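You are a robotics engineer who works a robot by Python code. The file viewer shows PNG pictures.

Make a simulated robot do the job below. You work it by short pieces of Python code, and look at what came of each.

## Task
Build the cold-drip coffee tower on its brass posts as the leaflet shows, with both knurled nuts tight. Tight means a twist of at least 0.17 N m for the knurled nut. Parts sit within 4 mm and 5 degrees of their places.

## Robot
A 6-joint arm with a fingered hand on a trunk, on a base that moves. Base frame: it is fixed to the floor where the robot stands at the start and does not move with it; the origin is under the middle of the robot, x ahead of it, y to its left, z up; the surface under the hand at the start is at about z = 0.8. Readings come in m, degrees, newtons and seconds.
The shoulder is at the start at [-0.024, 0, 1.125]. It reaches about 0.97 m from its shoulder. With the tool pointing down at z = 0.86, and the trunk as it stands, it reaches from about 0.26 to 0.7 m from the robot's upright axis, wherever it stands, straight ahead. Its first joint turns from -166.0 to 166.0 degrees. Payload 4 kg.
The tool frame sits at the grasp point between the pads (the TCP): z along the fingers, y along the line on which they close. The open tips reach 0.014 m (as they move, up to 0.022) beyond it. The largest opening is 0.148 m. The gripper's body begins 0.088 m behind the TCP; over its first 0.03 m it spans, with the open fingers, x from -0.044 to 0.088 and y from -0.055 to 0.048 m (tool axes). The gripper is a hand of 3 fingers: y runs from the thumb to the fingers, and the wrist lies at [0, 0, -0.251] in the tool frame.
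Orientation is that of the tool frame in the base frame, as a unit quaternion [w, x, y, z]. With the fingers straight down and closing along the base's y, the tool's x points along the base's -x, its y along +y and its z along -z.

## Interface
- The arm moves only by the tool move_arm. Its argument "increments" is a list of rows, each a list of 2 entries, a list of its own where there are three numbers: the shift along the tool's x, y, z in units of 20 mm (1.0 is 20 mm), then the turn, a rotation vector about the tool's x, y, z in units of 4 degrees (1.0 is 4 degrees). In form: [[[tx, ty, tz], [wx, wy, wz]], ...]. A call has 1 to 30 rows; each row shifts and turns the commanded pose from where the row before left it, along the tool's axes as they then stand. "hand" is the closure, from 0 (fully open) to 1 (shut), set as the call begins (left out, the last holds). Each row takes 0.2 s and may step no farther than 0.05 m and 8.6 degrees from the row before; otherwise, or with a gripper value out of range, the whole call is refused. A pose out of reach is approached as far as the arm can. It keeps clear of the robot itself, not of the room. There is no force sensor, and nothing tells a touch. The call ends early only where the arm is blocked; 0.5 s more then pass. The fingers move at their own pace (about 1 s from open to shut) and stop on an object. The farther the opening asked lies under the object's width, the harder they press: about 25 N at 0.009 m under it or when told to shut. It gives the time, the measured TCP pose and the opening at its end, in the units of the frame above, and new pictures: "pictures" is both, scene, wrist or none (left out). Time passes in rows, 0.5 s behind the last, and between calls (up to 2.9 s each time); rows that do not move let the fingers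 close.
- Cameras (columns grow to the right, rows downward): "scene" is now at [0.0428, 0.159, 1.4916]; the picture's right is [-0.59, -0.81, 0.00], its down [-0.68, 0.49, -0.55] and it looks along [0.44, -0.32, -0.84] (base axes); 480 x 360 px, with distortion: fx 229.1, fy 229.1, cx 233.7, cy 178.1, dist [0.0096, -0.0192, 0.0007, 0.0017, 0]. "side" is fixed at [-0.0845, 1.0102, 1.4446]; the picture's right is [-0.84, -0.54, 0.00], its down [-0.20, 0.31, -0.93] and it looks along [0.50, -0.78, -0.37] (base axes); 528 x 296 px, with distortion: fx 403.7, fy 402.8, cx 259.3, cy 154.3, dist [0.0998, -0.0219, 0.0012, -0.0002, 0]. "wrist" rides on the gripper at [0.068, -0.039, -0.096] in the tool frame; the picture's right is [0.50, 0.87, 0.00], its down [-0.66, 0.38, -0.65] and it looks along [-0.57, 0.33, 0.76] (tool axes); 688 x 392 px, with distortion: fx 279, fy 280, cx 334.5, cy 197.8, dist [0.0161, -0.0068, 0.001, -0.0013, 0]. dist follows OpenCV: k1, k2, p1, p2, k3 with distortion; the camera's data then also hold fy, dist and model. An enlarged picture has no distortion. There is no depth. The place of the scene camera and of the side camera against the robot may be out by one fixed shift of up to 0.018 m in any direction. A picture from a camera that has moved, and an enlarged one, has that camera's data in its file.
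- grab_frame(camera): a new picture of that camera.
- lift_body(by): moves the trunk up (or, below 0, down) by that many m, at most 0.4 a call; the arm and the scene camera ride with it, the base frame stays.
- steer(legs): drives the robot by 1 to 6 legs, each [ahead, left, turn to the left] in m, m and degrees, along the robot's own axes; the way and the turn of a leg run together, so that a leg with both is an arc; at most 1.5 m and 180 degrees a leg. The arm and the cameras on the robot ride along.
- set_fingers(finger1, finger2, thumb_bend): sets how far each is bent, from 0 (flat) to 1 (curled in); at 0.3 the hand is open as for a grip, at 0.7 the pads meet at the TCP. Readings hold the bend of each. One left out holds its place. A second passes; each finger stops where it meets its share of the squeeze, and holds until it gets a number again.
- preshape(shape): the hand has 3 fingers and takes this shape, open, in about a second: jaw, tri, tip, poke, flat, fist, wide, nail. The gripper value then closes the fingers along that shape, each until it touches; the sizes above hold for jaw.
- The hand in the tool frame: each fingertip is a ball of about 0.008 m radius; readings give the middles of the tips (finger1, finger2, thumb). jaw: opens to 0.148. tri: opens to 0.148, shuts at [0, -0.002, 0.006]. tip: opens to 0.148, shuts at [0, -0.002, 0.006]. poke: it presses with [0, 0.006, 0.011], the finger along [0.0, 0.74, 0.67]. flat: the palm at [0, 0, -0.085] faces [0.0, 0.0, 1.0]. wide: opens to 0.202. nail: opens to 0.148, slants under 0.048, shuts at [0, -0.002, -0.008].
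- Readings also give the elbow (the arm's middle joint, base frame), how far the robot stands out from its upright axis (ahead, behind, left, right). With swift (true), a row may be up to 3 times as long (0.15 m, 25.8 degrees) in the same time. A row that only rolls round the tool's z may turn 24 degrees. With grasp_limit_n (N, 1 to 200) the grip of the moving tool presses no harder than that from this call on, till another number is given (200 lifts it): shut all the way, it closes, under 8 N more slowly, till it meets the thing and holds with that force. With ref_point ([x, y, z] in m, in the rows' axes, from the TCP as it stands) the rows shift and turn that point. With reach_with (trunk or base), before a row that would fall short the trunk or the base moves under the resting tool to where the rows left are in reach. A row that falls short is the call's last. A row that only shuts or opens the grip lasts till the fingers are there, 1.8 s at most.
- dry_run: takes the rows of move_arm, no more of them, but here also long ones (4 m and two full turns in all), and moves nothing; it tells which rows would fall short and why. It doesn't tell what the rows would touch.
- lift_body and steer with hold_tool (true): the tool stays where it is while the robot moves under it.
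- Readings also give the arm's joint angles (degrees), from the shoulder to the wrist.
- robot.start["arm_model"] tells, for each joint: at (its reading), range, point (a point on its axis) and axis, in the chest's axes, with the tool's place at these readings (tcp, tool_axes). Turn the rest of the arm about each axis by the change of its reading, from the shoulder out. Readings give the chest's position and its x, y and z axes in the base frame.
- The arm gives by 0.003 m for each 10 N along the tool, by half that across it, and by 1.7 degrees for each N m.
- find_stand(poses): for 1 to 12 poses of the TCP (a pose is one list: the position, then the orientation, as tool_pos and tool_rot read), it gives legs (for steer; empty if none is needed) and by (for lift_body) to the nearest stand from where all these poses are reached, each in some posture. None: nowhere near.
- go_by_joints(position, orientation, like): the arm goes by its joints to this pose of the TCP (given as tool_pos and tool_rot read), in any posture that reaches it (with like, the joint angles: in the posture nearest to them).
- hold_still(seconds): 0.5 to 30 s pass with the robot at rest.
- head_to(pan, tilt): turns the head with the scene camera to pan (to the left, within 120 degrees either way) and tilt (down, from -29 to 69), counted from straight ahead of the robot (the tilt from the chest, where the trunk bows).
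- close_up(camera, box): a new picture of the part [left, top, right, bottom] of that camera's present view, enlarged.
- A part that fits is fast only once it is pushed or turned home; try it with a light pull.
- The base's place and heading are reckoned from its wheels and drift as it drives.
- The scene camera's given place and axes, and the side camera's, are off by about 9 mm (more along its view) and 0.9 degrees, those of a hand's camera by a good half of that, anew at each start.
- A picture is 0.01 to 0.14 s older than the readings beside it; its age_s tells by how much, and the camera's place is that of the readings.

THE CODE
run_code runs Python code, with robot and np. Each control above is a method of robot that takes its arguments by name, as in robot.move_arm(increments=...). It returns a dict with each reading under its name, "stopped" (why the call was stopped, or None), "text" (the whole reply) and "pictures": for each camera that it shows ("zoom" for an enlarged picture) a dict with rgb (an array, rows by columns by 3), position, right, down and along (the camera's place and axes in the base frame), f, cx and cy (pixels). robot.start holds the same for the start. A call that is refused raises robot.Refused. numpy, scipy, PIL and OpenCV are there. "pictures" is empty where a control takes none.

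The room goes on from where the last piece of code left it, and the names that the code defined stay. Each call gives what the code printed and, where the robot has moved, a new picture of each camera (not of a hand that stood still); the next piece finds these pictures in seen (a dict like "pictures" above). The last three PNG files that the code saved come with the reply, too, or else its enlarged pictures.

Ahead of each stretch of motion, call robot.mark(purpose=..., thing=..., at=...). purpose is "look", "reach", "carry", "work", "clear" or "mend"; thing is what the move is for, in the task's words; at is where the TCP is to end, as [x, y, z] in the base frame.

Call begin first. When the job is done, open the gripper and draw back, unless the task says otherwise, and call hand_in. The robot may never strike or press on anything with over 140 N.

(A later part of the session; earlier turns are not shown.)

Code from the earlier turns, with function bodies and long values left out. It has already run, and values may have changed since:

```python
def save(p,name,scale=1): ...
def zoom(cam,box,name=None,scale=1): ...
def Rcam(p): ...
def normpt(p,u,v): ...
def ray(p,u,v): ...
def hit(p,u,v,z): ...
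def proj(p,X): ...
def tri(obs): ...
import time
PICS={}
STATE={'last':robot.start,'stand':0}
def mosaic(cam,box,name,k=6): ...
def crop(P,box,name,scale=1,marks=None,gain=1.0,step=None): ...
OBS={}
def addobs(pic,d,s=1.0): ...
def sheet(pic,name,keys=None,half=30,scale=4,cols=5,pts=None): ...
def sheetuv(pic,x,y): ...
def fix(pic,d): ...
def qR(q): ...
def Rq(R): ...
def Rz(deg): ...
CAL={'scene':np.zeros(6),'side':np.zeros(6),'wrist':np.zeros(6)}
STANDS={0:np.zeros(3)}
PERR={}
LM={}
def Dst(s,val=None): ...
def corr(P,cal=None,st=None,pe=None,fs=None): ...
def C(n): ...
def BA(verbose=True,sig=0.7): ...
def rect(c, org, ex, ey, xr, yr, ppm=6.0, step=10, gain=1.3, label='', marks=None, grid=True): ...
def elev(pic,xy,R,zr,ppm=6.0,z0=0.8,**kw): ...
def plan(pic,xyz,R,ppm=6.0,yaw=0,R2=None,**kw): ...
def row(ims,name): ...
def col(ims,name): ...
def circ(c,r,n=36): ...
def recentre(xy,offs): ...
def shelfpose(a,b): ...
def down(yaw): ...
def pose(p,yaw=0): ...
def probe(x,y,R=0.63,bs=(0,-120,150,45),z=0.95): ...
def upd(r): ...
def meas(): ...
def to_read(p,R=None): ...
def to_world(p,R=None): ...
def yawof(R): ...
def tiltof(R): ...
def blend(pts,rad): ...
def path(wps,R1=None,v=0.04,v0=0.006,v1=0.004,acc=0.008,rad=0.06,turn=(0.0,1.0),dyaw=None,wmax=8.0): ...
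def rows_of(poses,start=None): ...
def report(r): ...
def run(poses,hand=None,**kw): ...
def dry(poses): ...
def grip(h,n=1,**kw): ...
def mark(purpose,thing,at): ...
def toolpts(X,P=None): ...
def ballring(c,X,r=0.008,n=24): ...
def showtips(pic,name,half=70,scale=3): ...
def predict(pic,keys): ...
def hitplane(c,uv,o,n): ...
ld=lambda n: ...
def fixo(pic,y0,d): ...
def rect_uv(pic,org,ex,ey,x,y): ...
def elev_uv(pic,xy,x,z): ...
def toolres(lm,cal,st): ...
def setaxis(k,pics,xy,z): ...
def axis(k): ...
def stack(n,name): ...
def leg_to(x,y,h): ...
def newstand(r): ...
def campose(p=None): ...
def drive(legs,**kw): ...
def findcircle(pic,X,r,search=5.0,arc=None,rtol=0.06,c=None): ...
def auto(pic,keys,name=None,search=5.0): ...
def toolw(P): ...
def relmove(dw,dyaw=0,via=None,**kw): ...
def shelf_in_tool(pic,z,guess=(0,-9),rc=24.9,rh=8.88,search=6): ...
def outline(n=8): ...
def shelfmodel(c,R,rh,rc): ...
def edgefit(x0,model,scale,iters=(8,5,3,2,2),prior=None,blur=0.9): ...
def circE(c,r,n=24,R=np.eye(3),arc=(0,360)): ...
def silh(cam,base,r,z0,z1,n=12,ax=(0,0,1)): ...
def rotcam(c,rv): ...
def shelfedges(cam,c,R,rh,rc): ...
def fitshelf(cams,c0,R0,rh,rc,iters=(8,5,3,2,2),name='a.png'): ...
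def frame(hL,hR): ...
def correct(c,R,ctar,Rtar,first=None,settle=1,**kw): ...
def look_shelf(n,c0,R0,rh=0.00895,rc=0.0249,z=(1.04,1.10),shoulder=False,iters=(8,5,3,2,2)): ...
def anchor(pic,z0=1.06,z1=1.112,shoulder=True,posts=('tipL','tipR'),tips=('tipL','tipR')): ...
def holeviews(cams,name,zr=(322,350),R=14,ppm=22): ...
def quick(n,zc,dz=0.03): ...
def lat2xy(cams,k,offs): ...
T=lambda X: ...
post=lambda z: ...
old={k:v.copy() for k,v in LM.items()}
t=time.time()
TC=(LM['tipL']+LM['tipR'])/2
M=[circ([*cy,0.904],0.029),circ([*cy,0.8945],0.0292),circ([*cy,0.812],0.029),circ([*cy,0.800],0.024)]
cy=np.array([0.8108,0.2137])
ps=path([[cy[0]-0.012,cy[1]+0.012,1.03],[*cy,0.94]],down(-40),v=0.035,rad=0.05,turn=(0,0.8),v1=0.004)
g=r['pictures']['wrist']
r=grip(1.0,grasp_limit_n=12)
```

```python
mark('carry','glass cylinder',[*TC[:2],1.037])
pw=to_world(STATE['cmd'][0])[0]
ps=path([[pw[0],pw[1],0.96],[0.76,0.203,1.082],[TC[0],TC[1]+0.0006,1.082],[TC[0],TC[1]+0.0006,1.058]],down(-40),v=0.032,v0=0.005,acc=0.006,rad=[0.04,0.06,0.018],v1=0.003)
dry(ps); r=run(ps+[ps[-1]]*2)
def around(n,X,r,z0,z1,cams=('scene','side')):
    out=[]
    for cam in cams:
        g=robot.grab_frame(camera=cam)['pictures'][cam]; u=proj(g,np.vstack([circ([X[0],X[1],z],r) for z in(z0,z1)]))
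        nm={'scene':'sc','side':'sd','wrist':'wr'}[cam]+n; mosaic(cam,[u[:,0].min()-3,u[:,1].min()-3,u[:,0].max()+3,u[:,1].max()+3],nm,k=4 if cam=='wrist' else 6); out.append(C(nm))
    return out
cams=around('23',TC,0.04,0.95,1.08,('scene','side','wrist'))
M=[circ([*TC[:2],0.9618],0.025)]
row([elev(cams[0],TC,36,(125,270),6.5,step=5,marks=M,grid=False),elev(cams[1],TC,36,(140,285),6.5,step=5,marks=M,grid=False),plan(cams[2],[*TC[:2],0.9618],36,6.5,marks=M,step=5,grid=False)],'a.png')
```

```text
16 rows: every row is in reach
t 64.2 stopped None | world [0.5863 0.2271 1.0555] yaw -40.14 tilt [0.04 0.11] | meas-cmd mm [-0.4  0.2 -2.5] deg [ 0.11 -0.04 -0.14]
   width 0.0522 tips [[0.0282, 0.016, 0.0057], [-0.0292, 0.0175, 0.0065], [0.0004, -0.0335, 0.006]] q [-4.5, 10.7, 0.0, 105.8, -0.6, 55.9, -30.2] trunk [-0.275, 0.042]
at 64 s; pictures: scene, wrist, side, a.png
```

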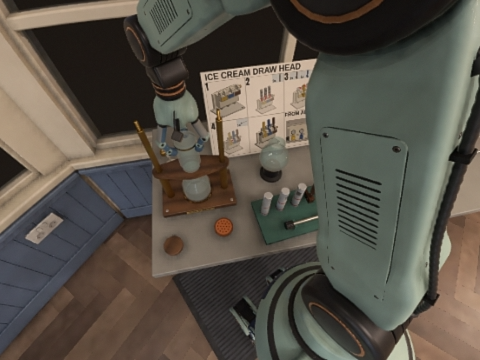

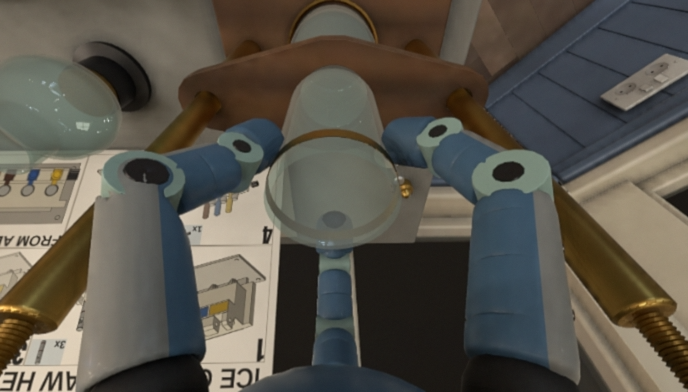

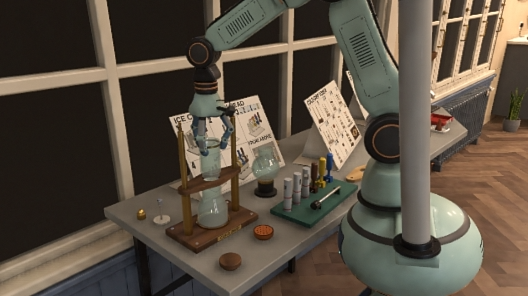

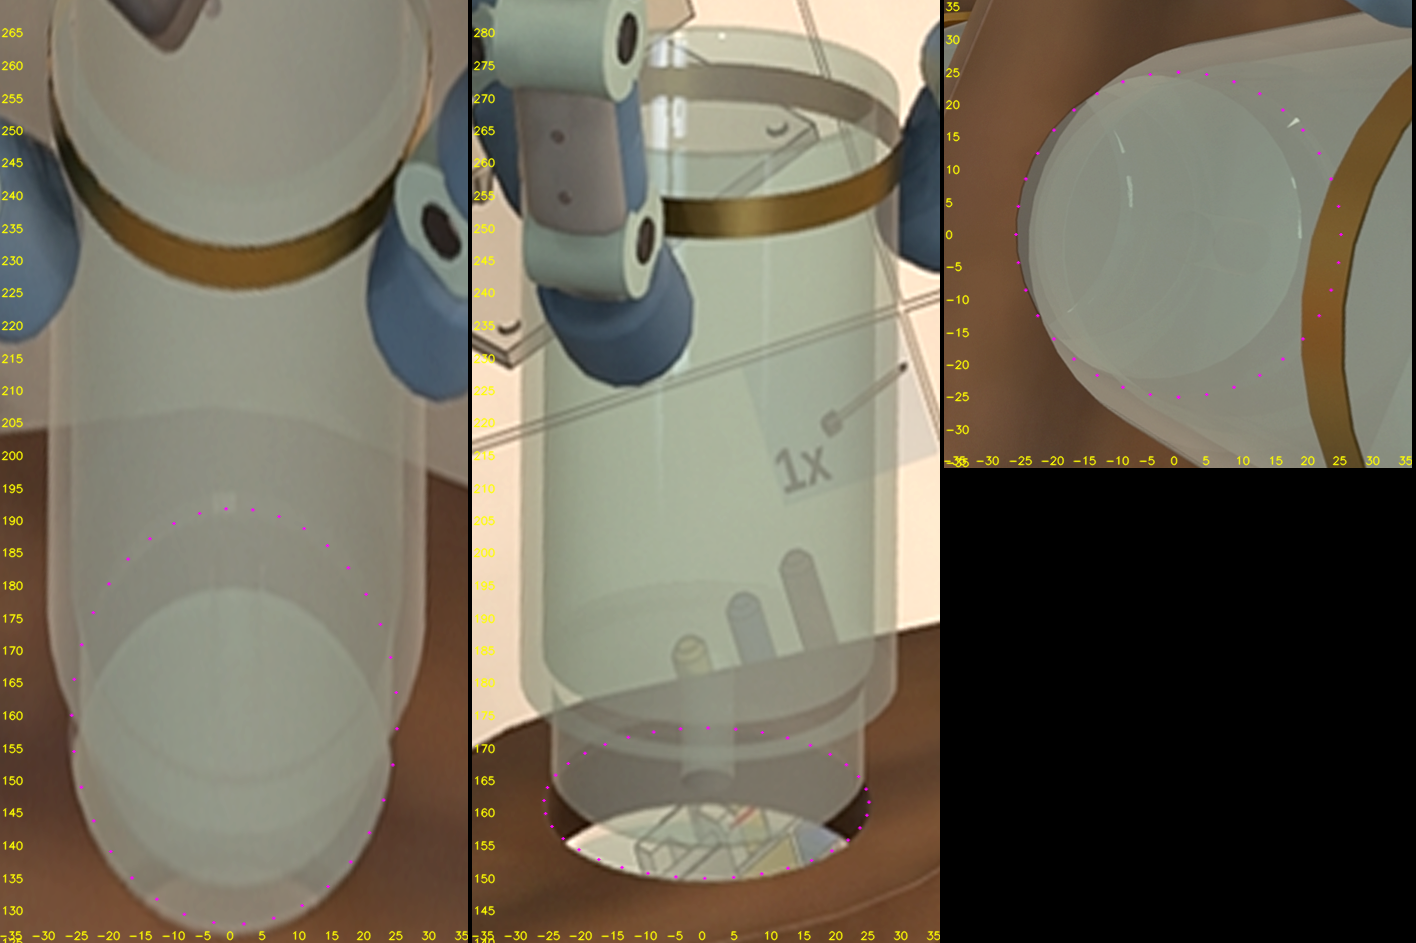

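```python
r=run(relmove([-0.0005,0.0006,-0.0195],via=np.array([-0.0005,0.0006,-0.001]),v=0.004,v0=0.001,v1=0.0015,acc=0.001,rad=0.0005))
cams=around('24',TC,0.04,0.95,1.07)
M=[circ([*TC[:2],0.9618],0.029),circ([*TC[:2],0.9618+0.0785],0.0292)]
row([elev(cams[0],TC,36,(120,265),6.5,step=5,marks=M,grid=False),elev(cams[1],TC,36,(125,270),6.5,step=5,marks=M,grid=False)],'a.png')
```

```text
t 66.1 stopped None | world [0.5863 0.2293 1.0383] yaw -40.03 tilt [-0.07  0.15] | meas-cmd mm [ 0.1  1.8 -0.2] deg [ 0.15  0.07 -0.03]
   width 0.0521 tips [[0.0295, 0.0161, 0.0057], [-0.0292, 0.0175, 0.0065], [0.0004, -0.0335, 0.006]] q [-4.8, 12.2, 0.0, 107.2, -0.7, 53.1, -29.8] trunk [-0.275, 0.042]
at 66 s; pictures: scene, wrist, side, a.png
```

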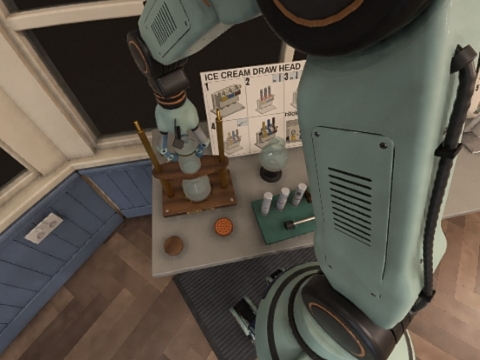

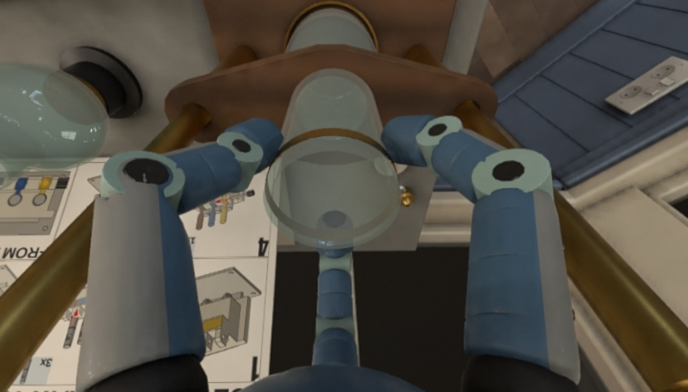

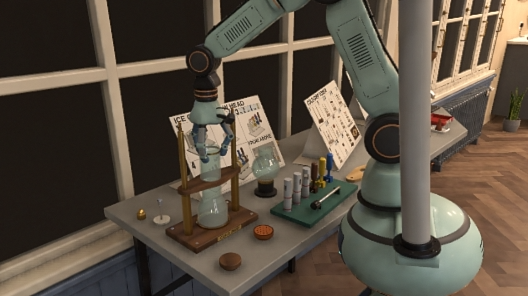

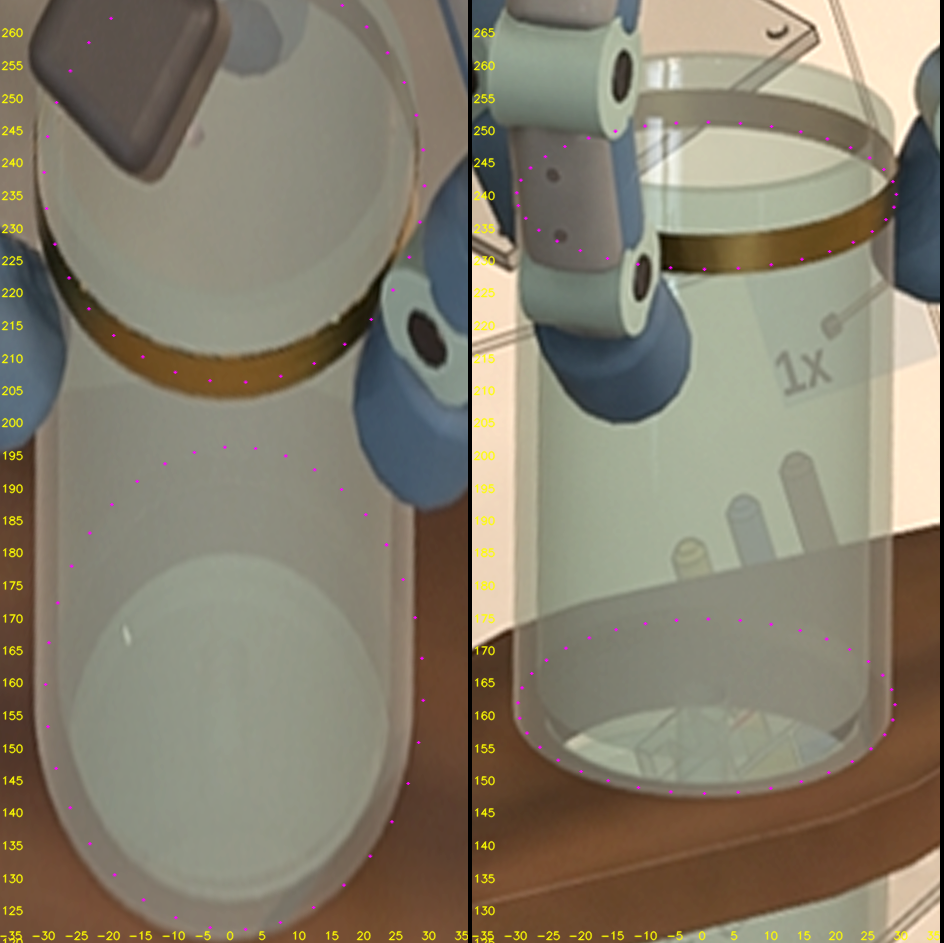

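```python
mark('clear','glass cylinder',[*TC[:2],1.085])
r=grip(0.49,pictures='wrist'); save(r['pictures']['wrist'],'a.png')
fl=LM['knob'][:2].copy()
mark('reach','filter',[*fl,0.874])
pw=to_world(STATE['cmd'][0])[0]
ps=path([[pw[0],pw[1],1.105],[0.70,0.213,1.10],[*fl,0.99],[*fl,0.908]],down(-25),v=0.035,v0=0.008,rad=[0.028,0.05,0.04],turn=(0.4,0.9),v1=0.004)
print([(np.round(to_world(q)[0],3).tolist()) for q,_ in ps[:8]])
dry(ps); r=run(ps)
mosaic('wrist',[250,20,420,200],'wr25',k=4)
X,rr,_=findcircle('wr25',LM['knob'],5.0,5); print((X-LM['knob'])*1e3,rr,to_world(*campose())[0])
row([plan('wr25',LM['knob'],30,10,marks=[circ(X,rr*1e-3)],step=5,grid=False)],'b.png')
```

```text
t 67.2 stopped None | world [0.5867 0.2292 1.0382] yaw -40.14 tilt [-0.07  0.15] | meas-cmd mm [ 0.5  1.7 -0.3] deg [ 0.15  0.07 -0.14]
   width 0.0751 tips [[0.0409, 0.0216, 0.0066], [-0.0394, 0.0225, 0.0062], [-0.0008, -0.0459, 0.006]] q [-4.8, 12.2, 0.0, 107.1, -0.6, 53.1, -29.9] trunk [-0.275, 0.042]
[[0.586, 0.228, 1.05], [0.586, 0.228, 1.069], [0.591, 0.227, 1.095], [0.622, 0.223, 1.103], [0.656, 0.219, 1.102], [0.688, 0.22, 1.092], [0.71, 0.233, 1.07], [0.72, 0.25, 1.043]]
14 rows: every row is in reach
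t 70.3 stopped None | world [0.7396 0.2858 0.9076] yaw -24.94 tilt [0.16 0.2 ] | meas-cmd mm [ 0.5  1.  -0.4] deg [ 0.2  -0.16  0.06]
   width 0.0751 tips [[0.0409, 0.0216, 0.0066], [-0.0394, 0.0225, 0.0062], [-0.0008, -0.0459, 0.006]] q [-4.8, 44.6, 0.0, 72.8, -0.8, 54.9, -45.0] trunk [-0.275, 0.042]
[ 1.0648 -0.3154  0.    ] 5.114944348816666 [0.7402 0.2843 0.9083]
at 70 s; pictures: scene, wrist, side, a.png, b.png
```

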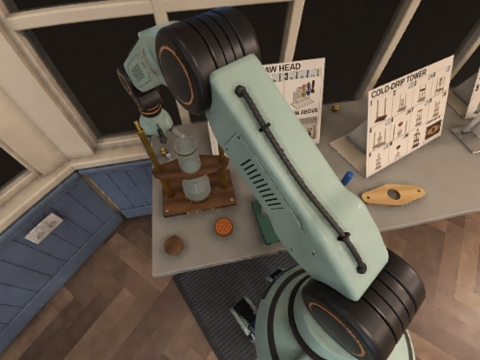

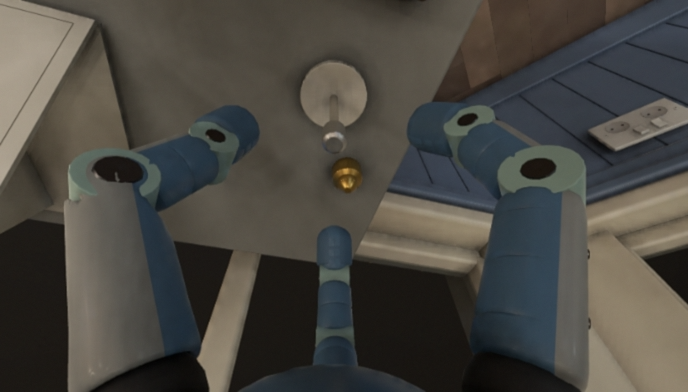

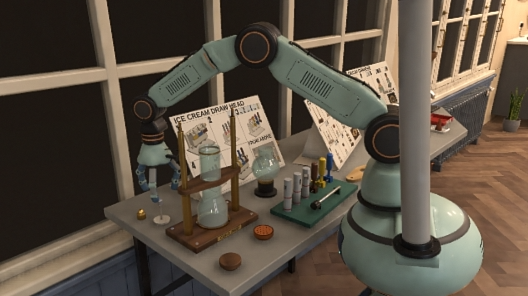

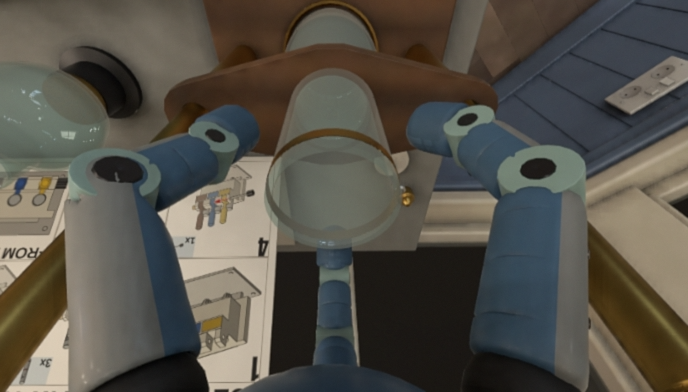

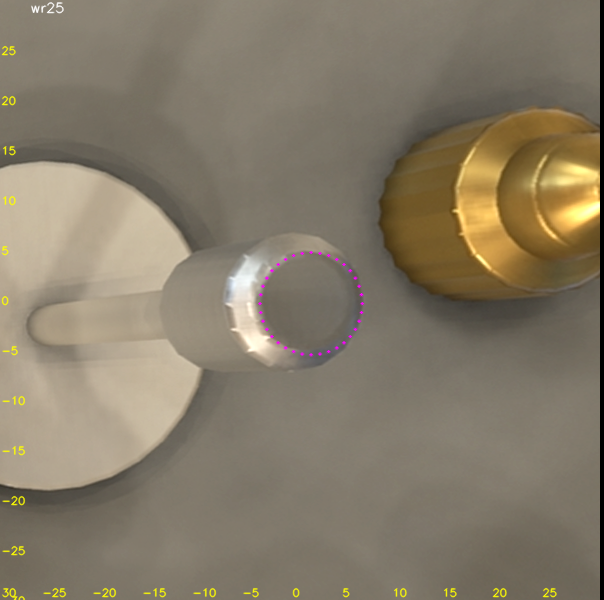

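```python
r=run(relmove([0,0,-0.0342],v=0.012,v0=0.005,v1=0.003,acc=0.004),hand=0.78)
r=grip(1.0,grasp_limit_n=7)
mosaic('side',[125,150,200,232],'sd26'); mosaic('wrist',[240,60,430,250],'wr26',k=4)
pw,Rw=to_world(*campose()); print(pw)
tp=toolpts(STATE['last']['fingertips'])
row([elev('sd26',fl,45,(-20,130),6.5,step=5,grid=False,marks=[ballring(C('sd26'),t) for t in tp]),crop(PICS['wr26'],[0,0,PICS['wr26']['rgb'].shape[1],PICS['wr26']['rgb'].shape[0]],None,gain=1.4)],'a.png')
```

```text
t 71.8 stopped None | world [0.7408 0.2839 0.8753] yaw -24.94 tilt [0.16 0.2 ] | meas-cmd mm [ 1.7 -0.9  1.5] deg [ 0.2  -0.16  0.06]
   width 0.0359 tips [[0.0189, 0.0115, 0.0043], [-0.0178, 0.0109, 0.0043], [0.0005, -0.0238, 0.005]] q [-4.7, 47.4, 0.0, 73.2, -0.8, 51.6, -45.0] trunk [-0.275, 0.042]
t 73.5 stopped None | world [0.7409 0.2838 0.875 ] yaw -24.94 tilt [0.16 0.2 ] | meas-cmd mm [ 1.8 -1.   1.2] deg [ 0.2  -0.16  0.06]
   width 0.0109 tips [[0.0118, 0.0069, 0.0059], [-0.0105, 0.0062, 0.0059], [-0.0004, -0.0127, 0.0068]] q [-4.7, 47.4, 0.0, 73.1, -0.8, 51.5, -45.0] trunk [-0.275, 0.042]
[0.7412 0.2828 0.875 ]
at 73 s; pictures: scene, wrist, side, a.png
```

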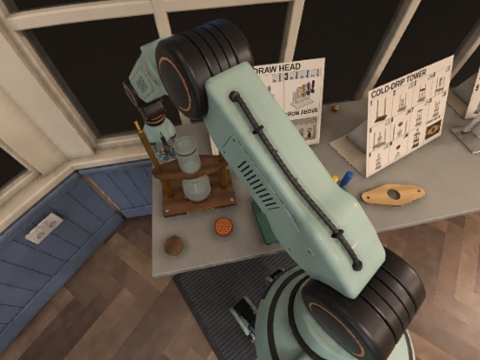

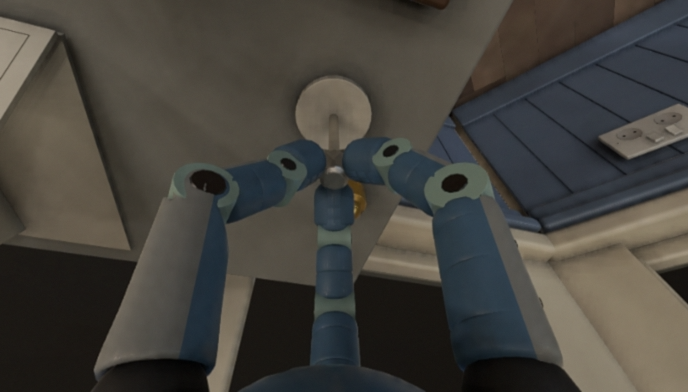

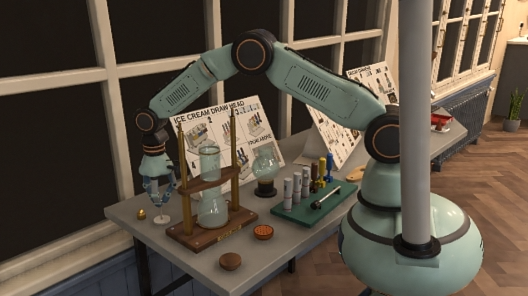

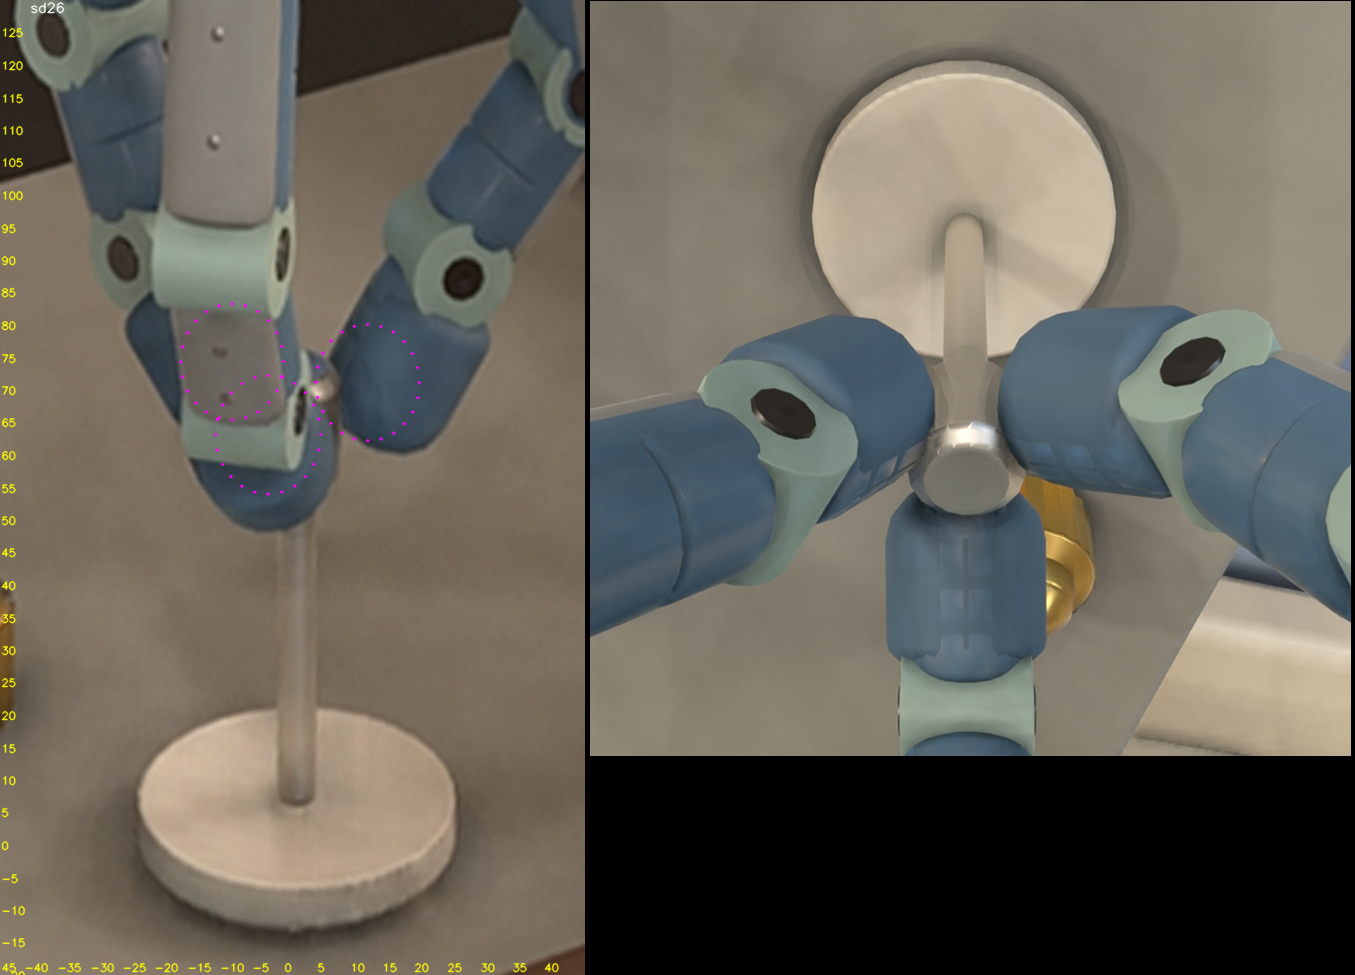

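```python
CY=TC[:2]+np.array([-0.0003,0.0007])
mark('carry','filter',[*CY,1.059])
pw=to_world(STATE['cmd'][0])[0]
ps=path([[pw[0],pw[1],0.99],[0.70,0.225,1.155],[*CY,1.155],[*CY,1.133]],down(-25),v=0.034,v0=0.005,acc=0.006,rad=[0.06,0.06,0.016],v1=0.003)
print([(np.round(to_world(q)[0],3).tolist()) for q,_ in ps[7:]])
r=run(ps+[ps[-1]]*2)
cams=around('27',TC,0.036,1.03,1.14,('scene','side','wrist'))
M=[circ([*CY,1.0518],0.029),circ([*CY,1.0518],0.0257)]
row([elev(cams[0],CY,36,(205,345),6.5,step=5,marks=M,grid=False),elev(cams[1],CY,36,(225,345),6.5,step=5,marks=M,grid=False),plan(cams[2],[*CY,1.0518],36,6.5,marks=M,step=5,grid=False)],'a.png')
```

```text
[[0.722, 0.259, 1.061], [0.715, 0.248, 1.091], [0.705, 0.237, 1.121], [0.685, 0.229, 1.144], [0.654, 0.226, 1.154], [0.626, 0.226, 1.155], [0.604, 0.227, 1.155], [0.589, 0.227, 1.149], [0.586, 0.227, 1.139], [0.586, 0.227, 1.133]]
t 77.4 stopped None | world [0.5857 0.227  1.133 ] yaw -24.94 tilt [0.16 0.2 ] | meas-cmd mm [-0.7  0.   0. ] deg [ 0.2  -0.16  0.06]
   width 0.0112 tips [[0.0106, 0.0062, 0.005], [-0.0105, 0.0055, 0.0053], [0.0007, -0.0131, 0.005]] q [-4.9, 6.2, 0.0, 98.7, -0.7, 67.3, -45.1] trunk [-0.275, 0.042]
at 77 s; pictures: scene, wrist, side, a.png
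```

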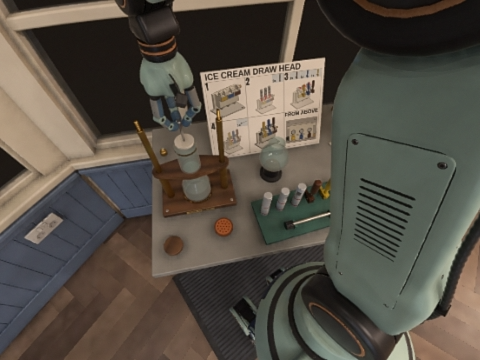

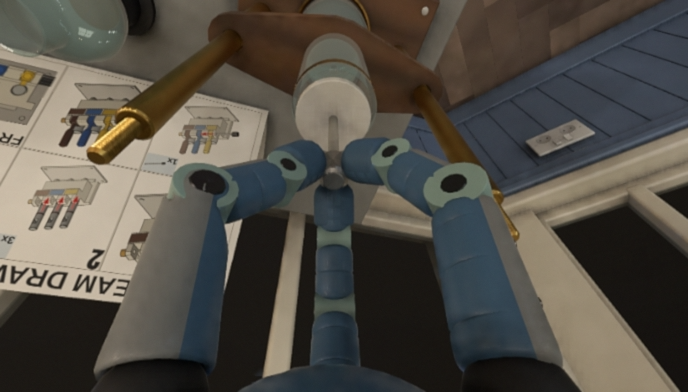

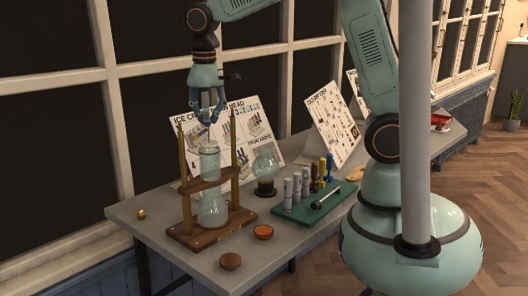

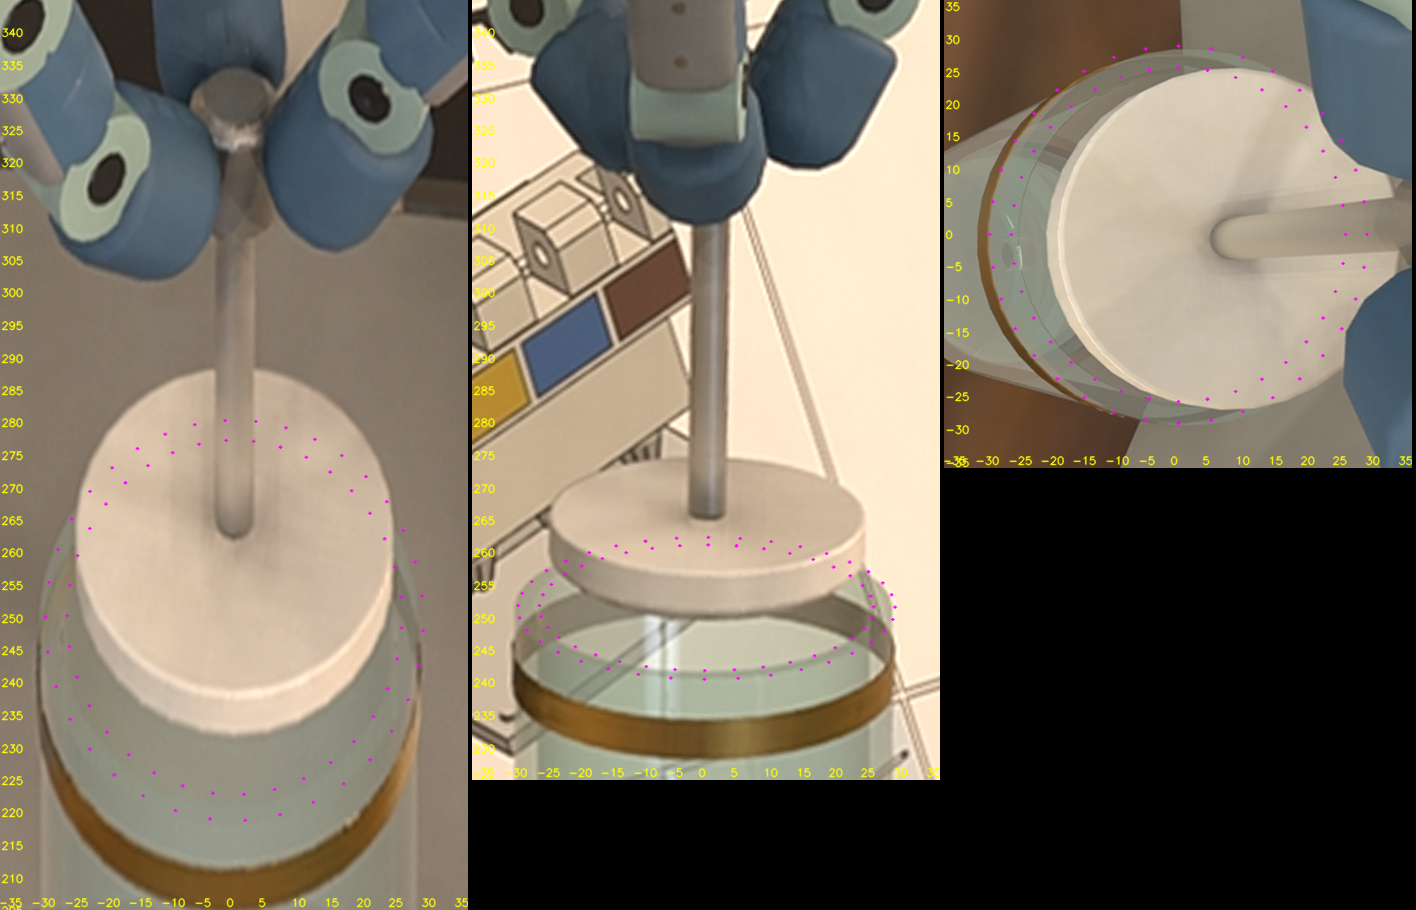

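```python
ps=relmove([0,0.0008,-0.072],via=np.array([0,0.0008,-0.0015]),v=0.009,v0=0.001,v1=0.002,acc=0.001,rad=0.0005); print(len(ps))
r=run(ps)
cams=around('28',TC,0.036,0.96,1.08)
M=[circ([*CY,1.0518],0.0257)]
row([elev(cams[0],CY,40,(150,290),6.5,step=5,marks=M,grid=False),elev(cams[1],CY,40,(145,290),6.5,step=5,marks=M,grid=False)],'a.png')
```

```text
15
t 80.8 stopped None | world [0.586  0.2294 1.0602] yaw -24.94 tilt [0.16 0.2 ] | meas-cmd mm [-0.4  1.6 -0.8] deg [ 0.2  -0.16  0.06]
   width 0.0126 tips [[0.0106, 0.0062, 0.005], [-0.0105, 0.0055, 0.0053], [0.0007, -0.0131, 0.005]] q [-4.9, 10.2, 0.0, 105.8, -0.8, 56.1, -44.9] trunk [-0.275, 0.042]
at 81 s; pictures: scene, wrist, side, a.png
```

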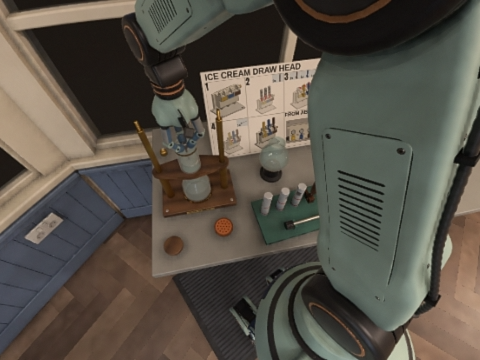

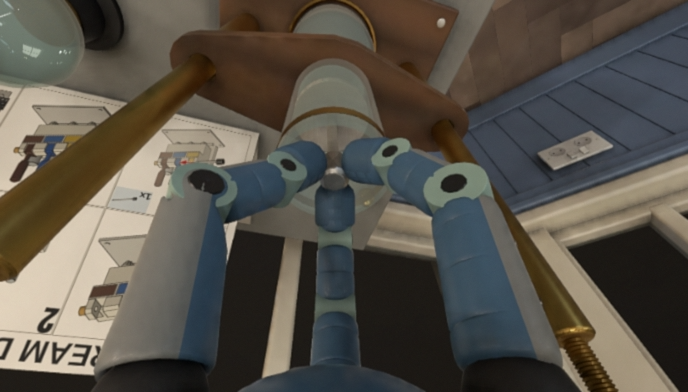

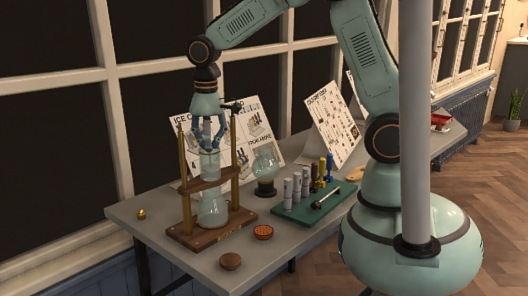

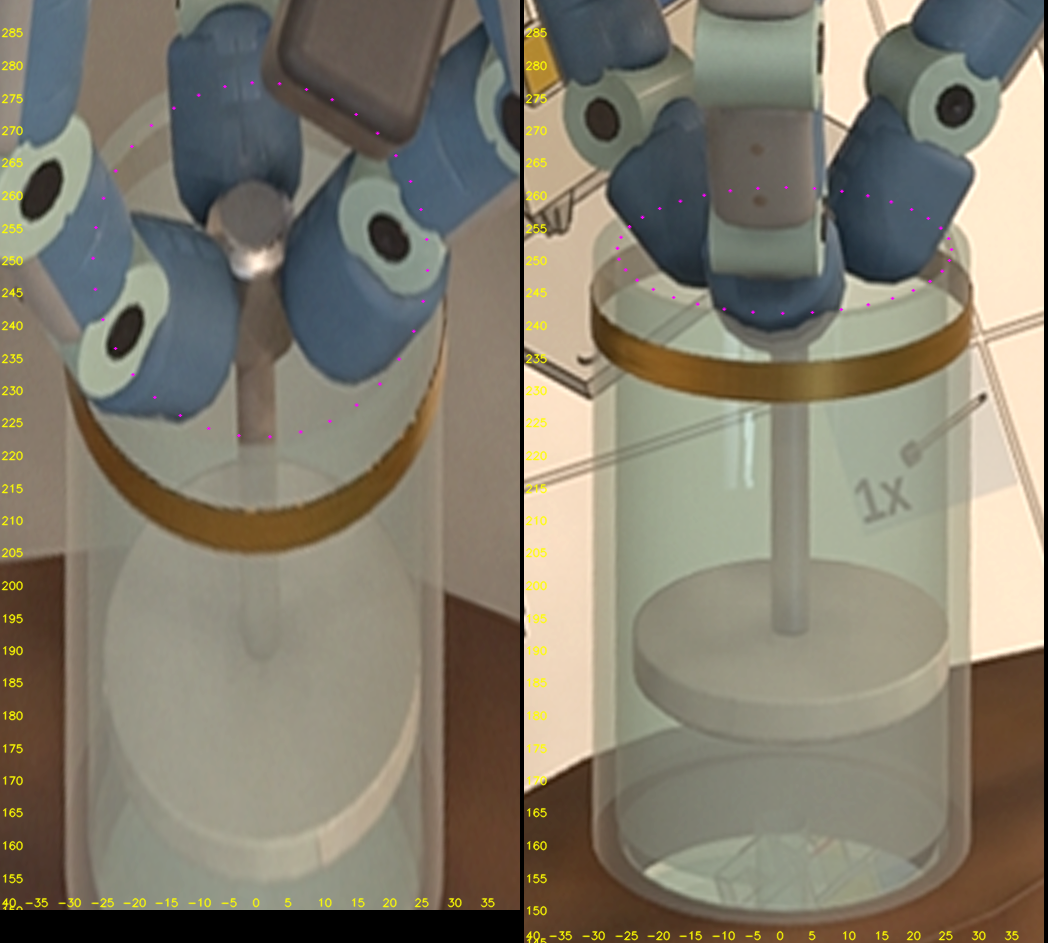

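```python
mark('clear','filter',[*CY,1.09])
r=grip(0.888)
cams=around('29',TC,0.036,0.96,1.08,('side',))
row([elev(cams[0],CY,40,(145,290),6.5,step=5,marks=M,grid=False)],'a.png')
```

```text
t 81.5 stopped None | world [0.586  0.2293 1.0603] yaw -24.94 tilt [0.16 0.2 ] | meas-cmd mm [-0.4  1.5 -0.7] deg [ 0.2  -0.16  0.06]
   width 0.0156 tips [[0.0135, 0.0069, 0.0059], [-0.0116, 0.0067, 0.0054], [0.0, -0.0148, 0.005]] q [-4.9, 10.2, 0.0, 105.8, -0.8, 56.1, -44.9] trunk [-0.275, 0.042]
at 82 s; pictures: scene, wrist, side, a.png
```

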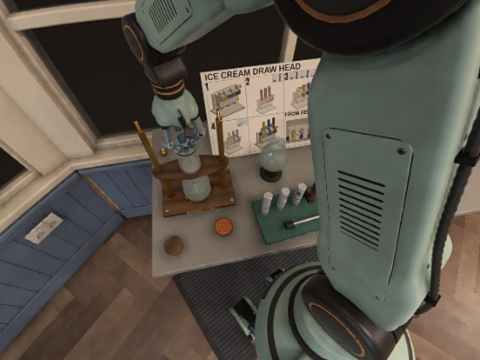

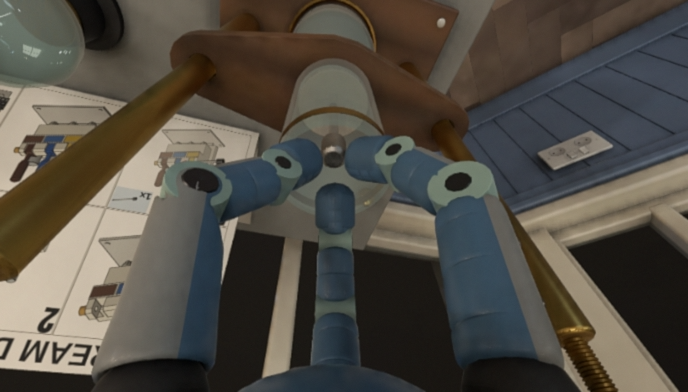

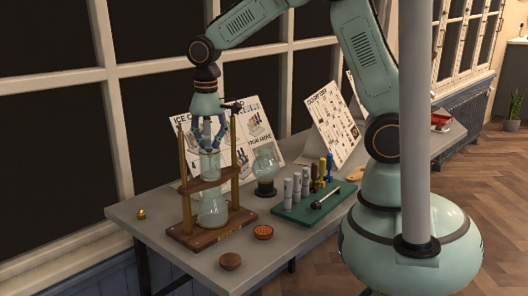

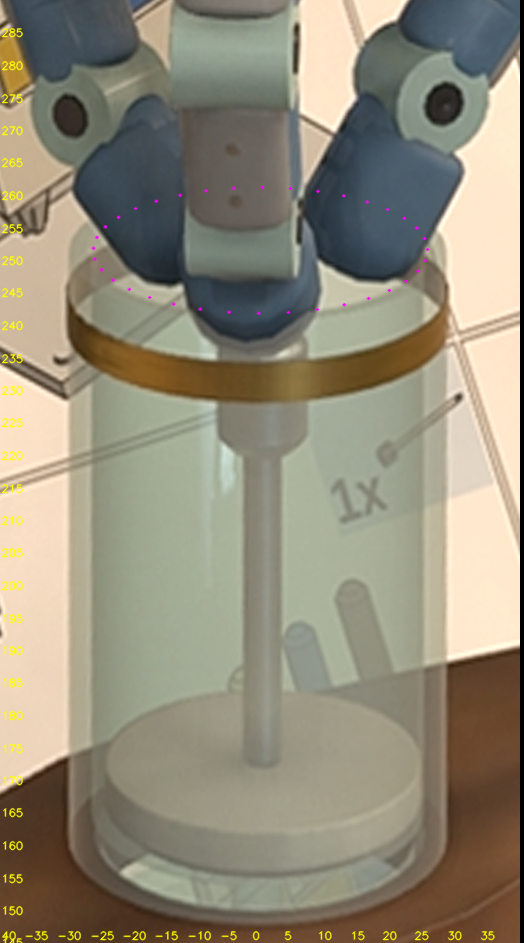

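```python
og=LM['orange'][:2].copy()
mark('reach','orange perforated disc',[*og,0.8185])
pw=to_world(STATE['cmd'][0])[0]
ps=path([[pw[0],pw[1],1.10],[0.46,0.235,1.09],[*og,0.94],[*og,0.868]],down(-30),v=0.038,v0=0.008,rad=[0.025,0.06,0.04],turn=(0.3,0.9),v1=0.005)
print([(np.round(to_world(q)[0],3).tolist()) for q,_ in ps])
dry(ps+[(to_read([*og,0.8185])[0],ps[-1][1])])
```

```text
[[0.586, 0.228, 1.073], [0.582, 0.228, 1.092], [0.556, 0.23, 1.098], [0.52, 0.232, 1.095], [0.484, 0.231, 1.085], [0.459, 0.225, 1.058], [0.449, 0.214, 1.023], [0.444, 0.203, 0.987], [0.439, 0.194, 0.951], [0.437, 0.189, 0.919], [0.436, 0.189, 0.894], [0.436, 0.189, 0.877], [0.436, 0.189, 0.868]]
14 rows: every row is in reach
at 82 s; pictures: scene, wrist, side
```

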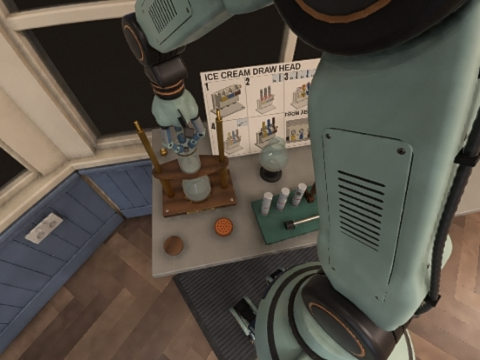

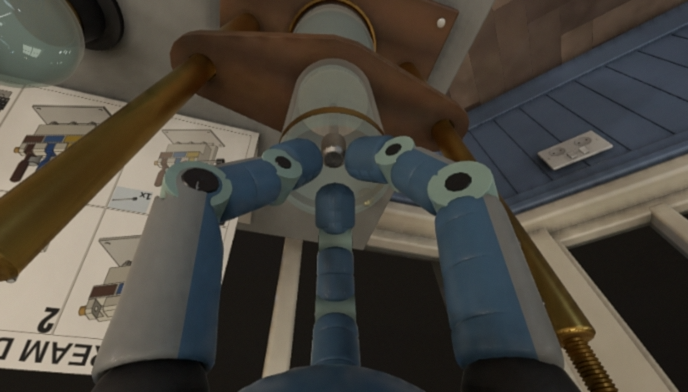

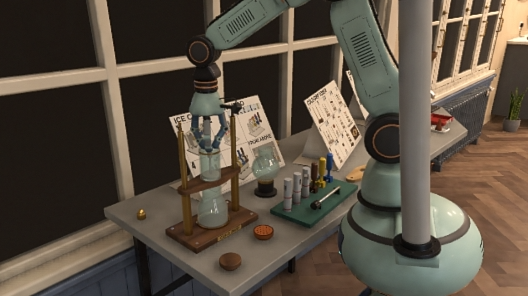

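```python
r=run(ps)
mosaic('wrist',[270,30,400,160],'wr30',k=4)
X,rr,_=findcircle('wr30',LM['orange'],25.2,6); pw=to_world(*campose())[0]; print((X-LM['orange'])*1e3,rr,pw,(X-pw)*1e3)
row([plan('wr30',LM['orange'],36,8,marks=[circ(X,rr*1e-3)],step=5,grid=False)],'b.png')
```

```text
t 84.6 stopped None | world [0.4381 0.1882 0.8679] yaw -30.02 tilt [ 0.08 -0.14] | meas-cmd mm [ 1.9 -0.5 -0.1] deg [-0.14 -0.08 -0.02]
   width 0.0168 tips [[0.0139, 0.0077, 0.0062], [-0.0145, 0.0078, 0.0043], [0.0006, -0.015, 0.0055]] q [-7.0, 17.8, 0.0, 142.0, -5.0, 12.7, -33.1] trunk [-0.275, 0.042]
[1.6206 0.1909 0.    ] 25.204926437409327 [0.4382 0.188  0.8691] [ -0.3672   0.8926 -50.3415]
at 85 s; pictures: scene, wrist, side, b.png
```

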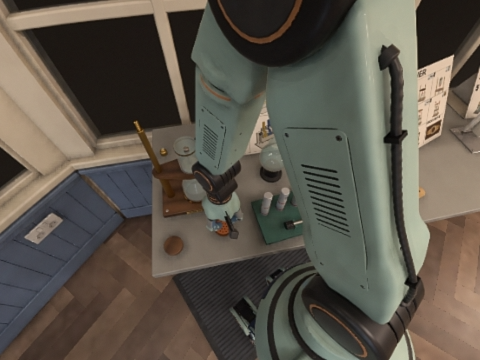

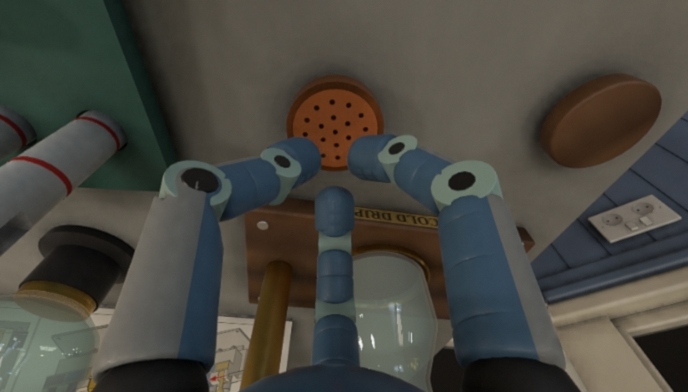

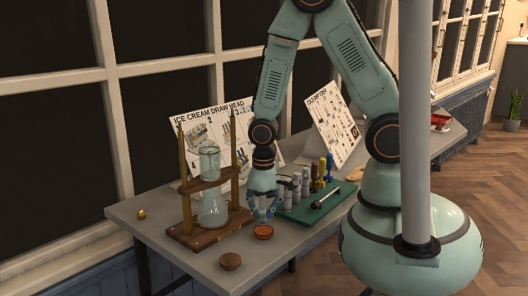

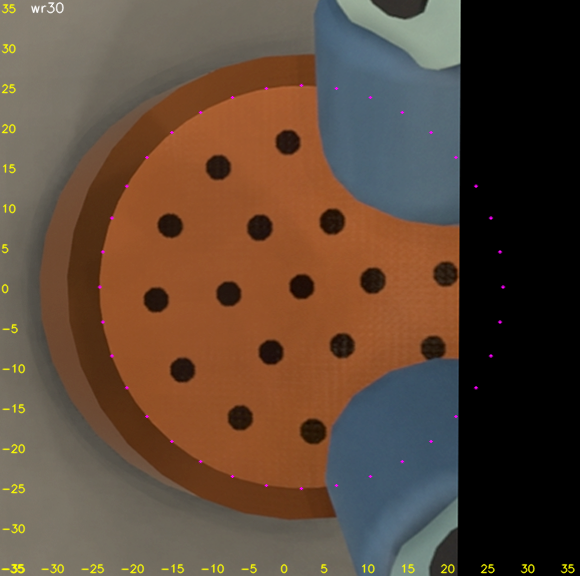

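```python
r=run(relmove([-0.0006,0.0007,-0.050],v=0.012,v0=0.003,v1=0.003,acc=0.003),hand=0.46,grasp_limit_n=12,pictures='wrist'); save(r['pictures']['wrist'],'a.png')
print(to_world(*campose(r['pictures']['wrist']))[0])
r=grip(1.0)
cams=around('31',og,0.045,0.80,0.85,('side',))
row([elev(cams[0],og,50,(-25,60),8,step=5,grid=False)],'b.png')
```

```text
t 86.3 stopped None | world [0.4367 0.1916 0.8171] yaw -30.24 tilt [-0.03 -0.11] | meas-cmd mm [ 1.1  2.2 -0.9] deg [-0.11  0.03 -0.24]
   width 0.0794 tips [[0.041, 0.0241, 0.0061], [-0.0414, 0.0239, 0.0056], [0.0, -0.0478, 0.0062]] q [-7.3, 27.6, 0.0, 141.0, -16.2, 4.0, -21.6] trunk [-0.275, 0.042]
[0.4367 0.1906 0.8176]
t 88.2 stopped None | world [0.4365 0.1915 0.8172] yaw -30.24 tilt [ 0.11 -0.03] | meas-cmd mm [ 0.9  2.1 -0.8] deg [-0.03 -0.11 -0.24]
   width 0.0525 tips [[0.0292, 0.0168, 0.0038], [-0.0306, 0.0182, 0.0057], [-0.0004, -0.0335, 0.0057]] q [-7.3, 27.5, 0.0, 141.0, -16.2, 4.0, -21.6] trunk [-0.275, 0.042]
at 88 s; pictures: scene, wrist, side, a.png, b.png
```

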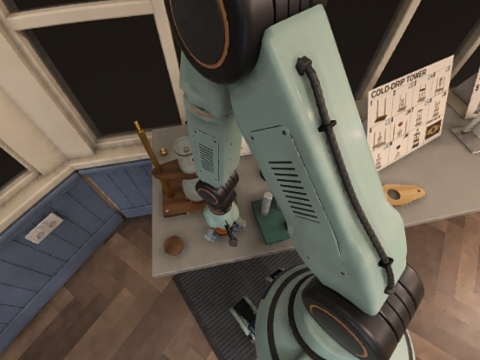

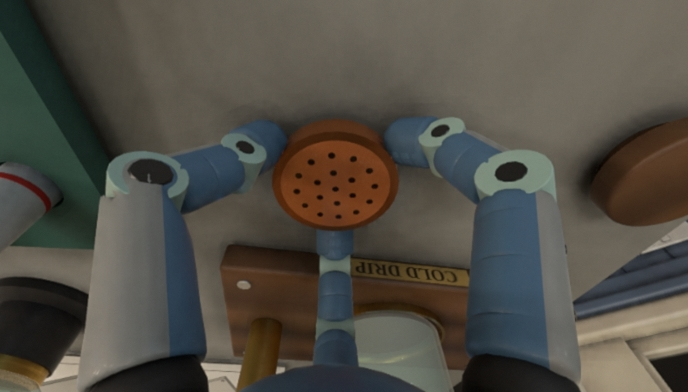

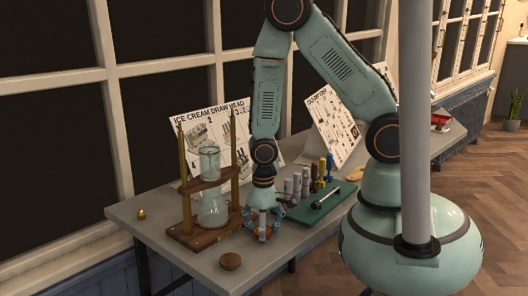

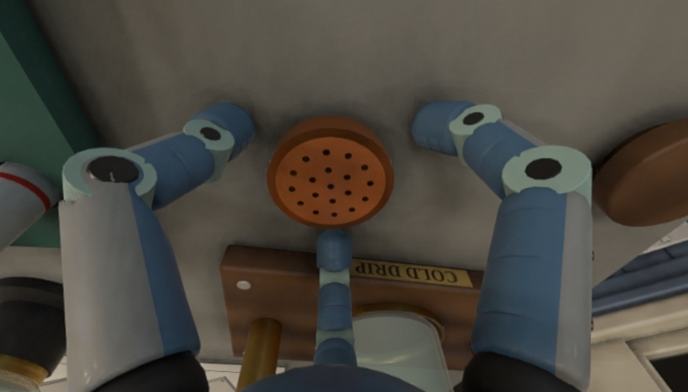

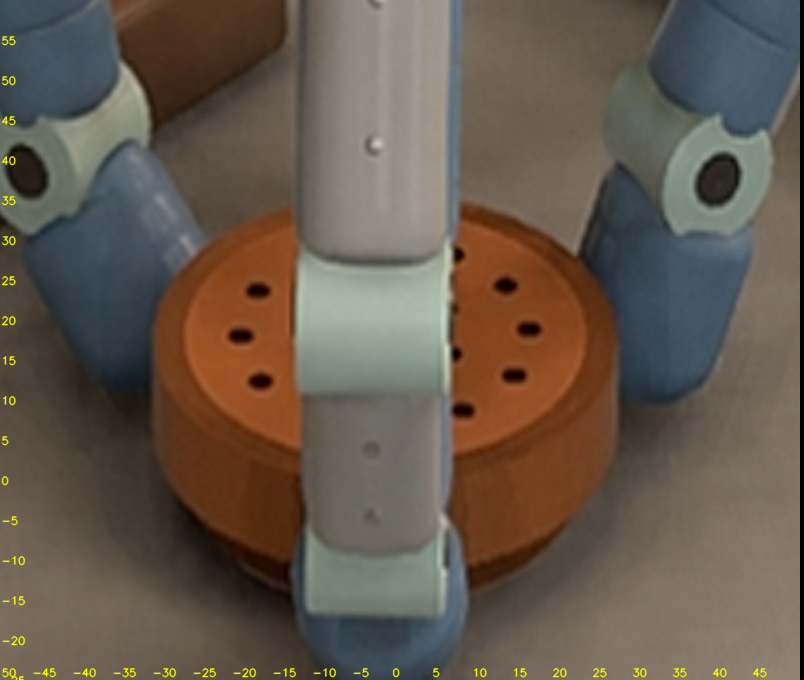

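```python
for k in [kk for kk in OBS if False]: pass
mark('carry','orange perforated disc',[*CY,1.0636])
pw=to_world(STATE['cmd'][0])[0]
ps=path([[pw[0],pw[1],0.93],[0.47,0.245,1.10],[*CY,1.10],[*CY,1.075]],down(-40),v=0.036,v0=0.005,acc=0.006,rad=[0.06,0.055,0.018],turn=(0.2,0.7),v1=0.003)
print([(np.round(to_world(q)[0],3).tolist()) for q,_ in ps[7:]])
r=run(ps+[ps[-1]]*2)
cams=around('32',TC,0.036,1.03,1.09)
M=[circ([*CY,1.0518],0.029),circ([*CY,1.0518],0.0257)]
row([elev(cams[0],CY,40,(195,305),8,step=5,marks=M,grid=False),elev(cams[1],CY,40,(215,305),8,step=5,marks=M,grid=False)],'a.png')
```

```text
[[0.451, 0.215, 1.008], [0.458, 0.225, 1.04], [0.468, 0.235, 1.071], [0.492, 0.239, 1.094], [0.523, 0.237, 1.1], [0.55, 0.233, 1.1], [0.572, 0.229, 1.1], [0.585, 0.227, 1.091], [0.586, 0.227, 1.081], [0.586, 0.227, 1.075]]
t 92.4 stopped None | world [0.5877 0.227  1.0741] yaw -39.99 tilt [0.29 0.14] | meas-cmd mm [ 1.3  0.  -0.9] deg [ 0.14 -0.29  0.01]
   width 0.0518 tips [[0.0292, 0.0167, 0.0055], [-0.0304, 0.0175, 0.0064], [-0.0004, -0.0335, 0.0057]] q [-4.7, 9.5, 0.0, 104.2, -0.6, 58.4, -30.2] trunk [-0.275, 0.042]
at 92 s; pictures: scene, wrist, side, a.png
```

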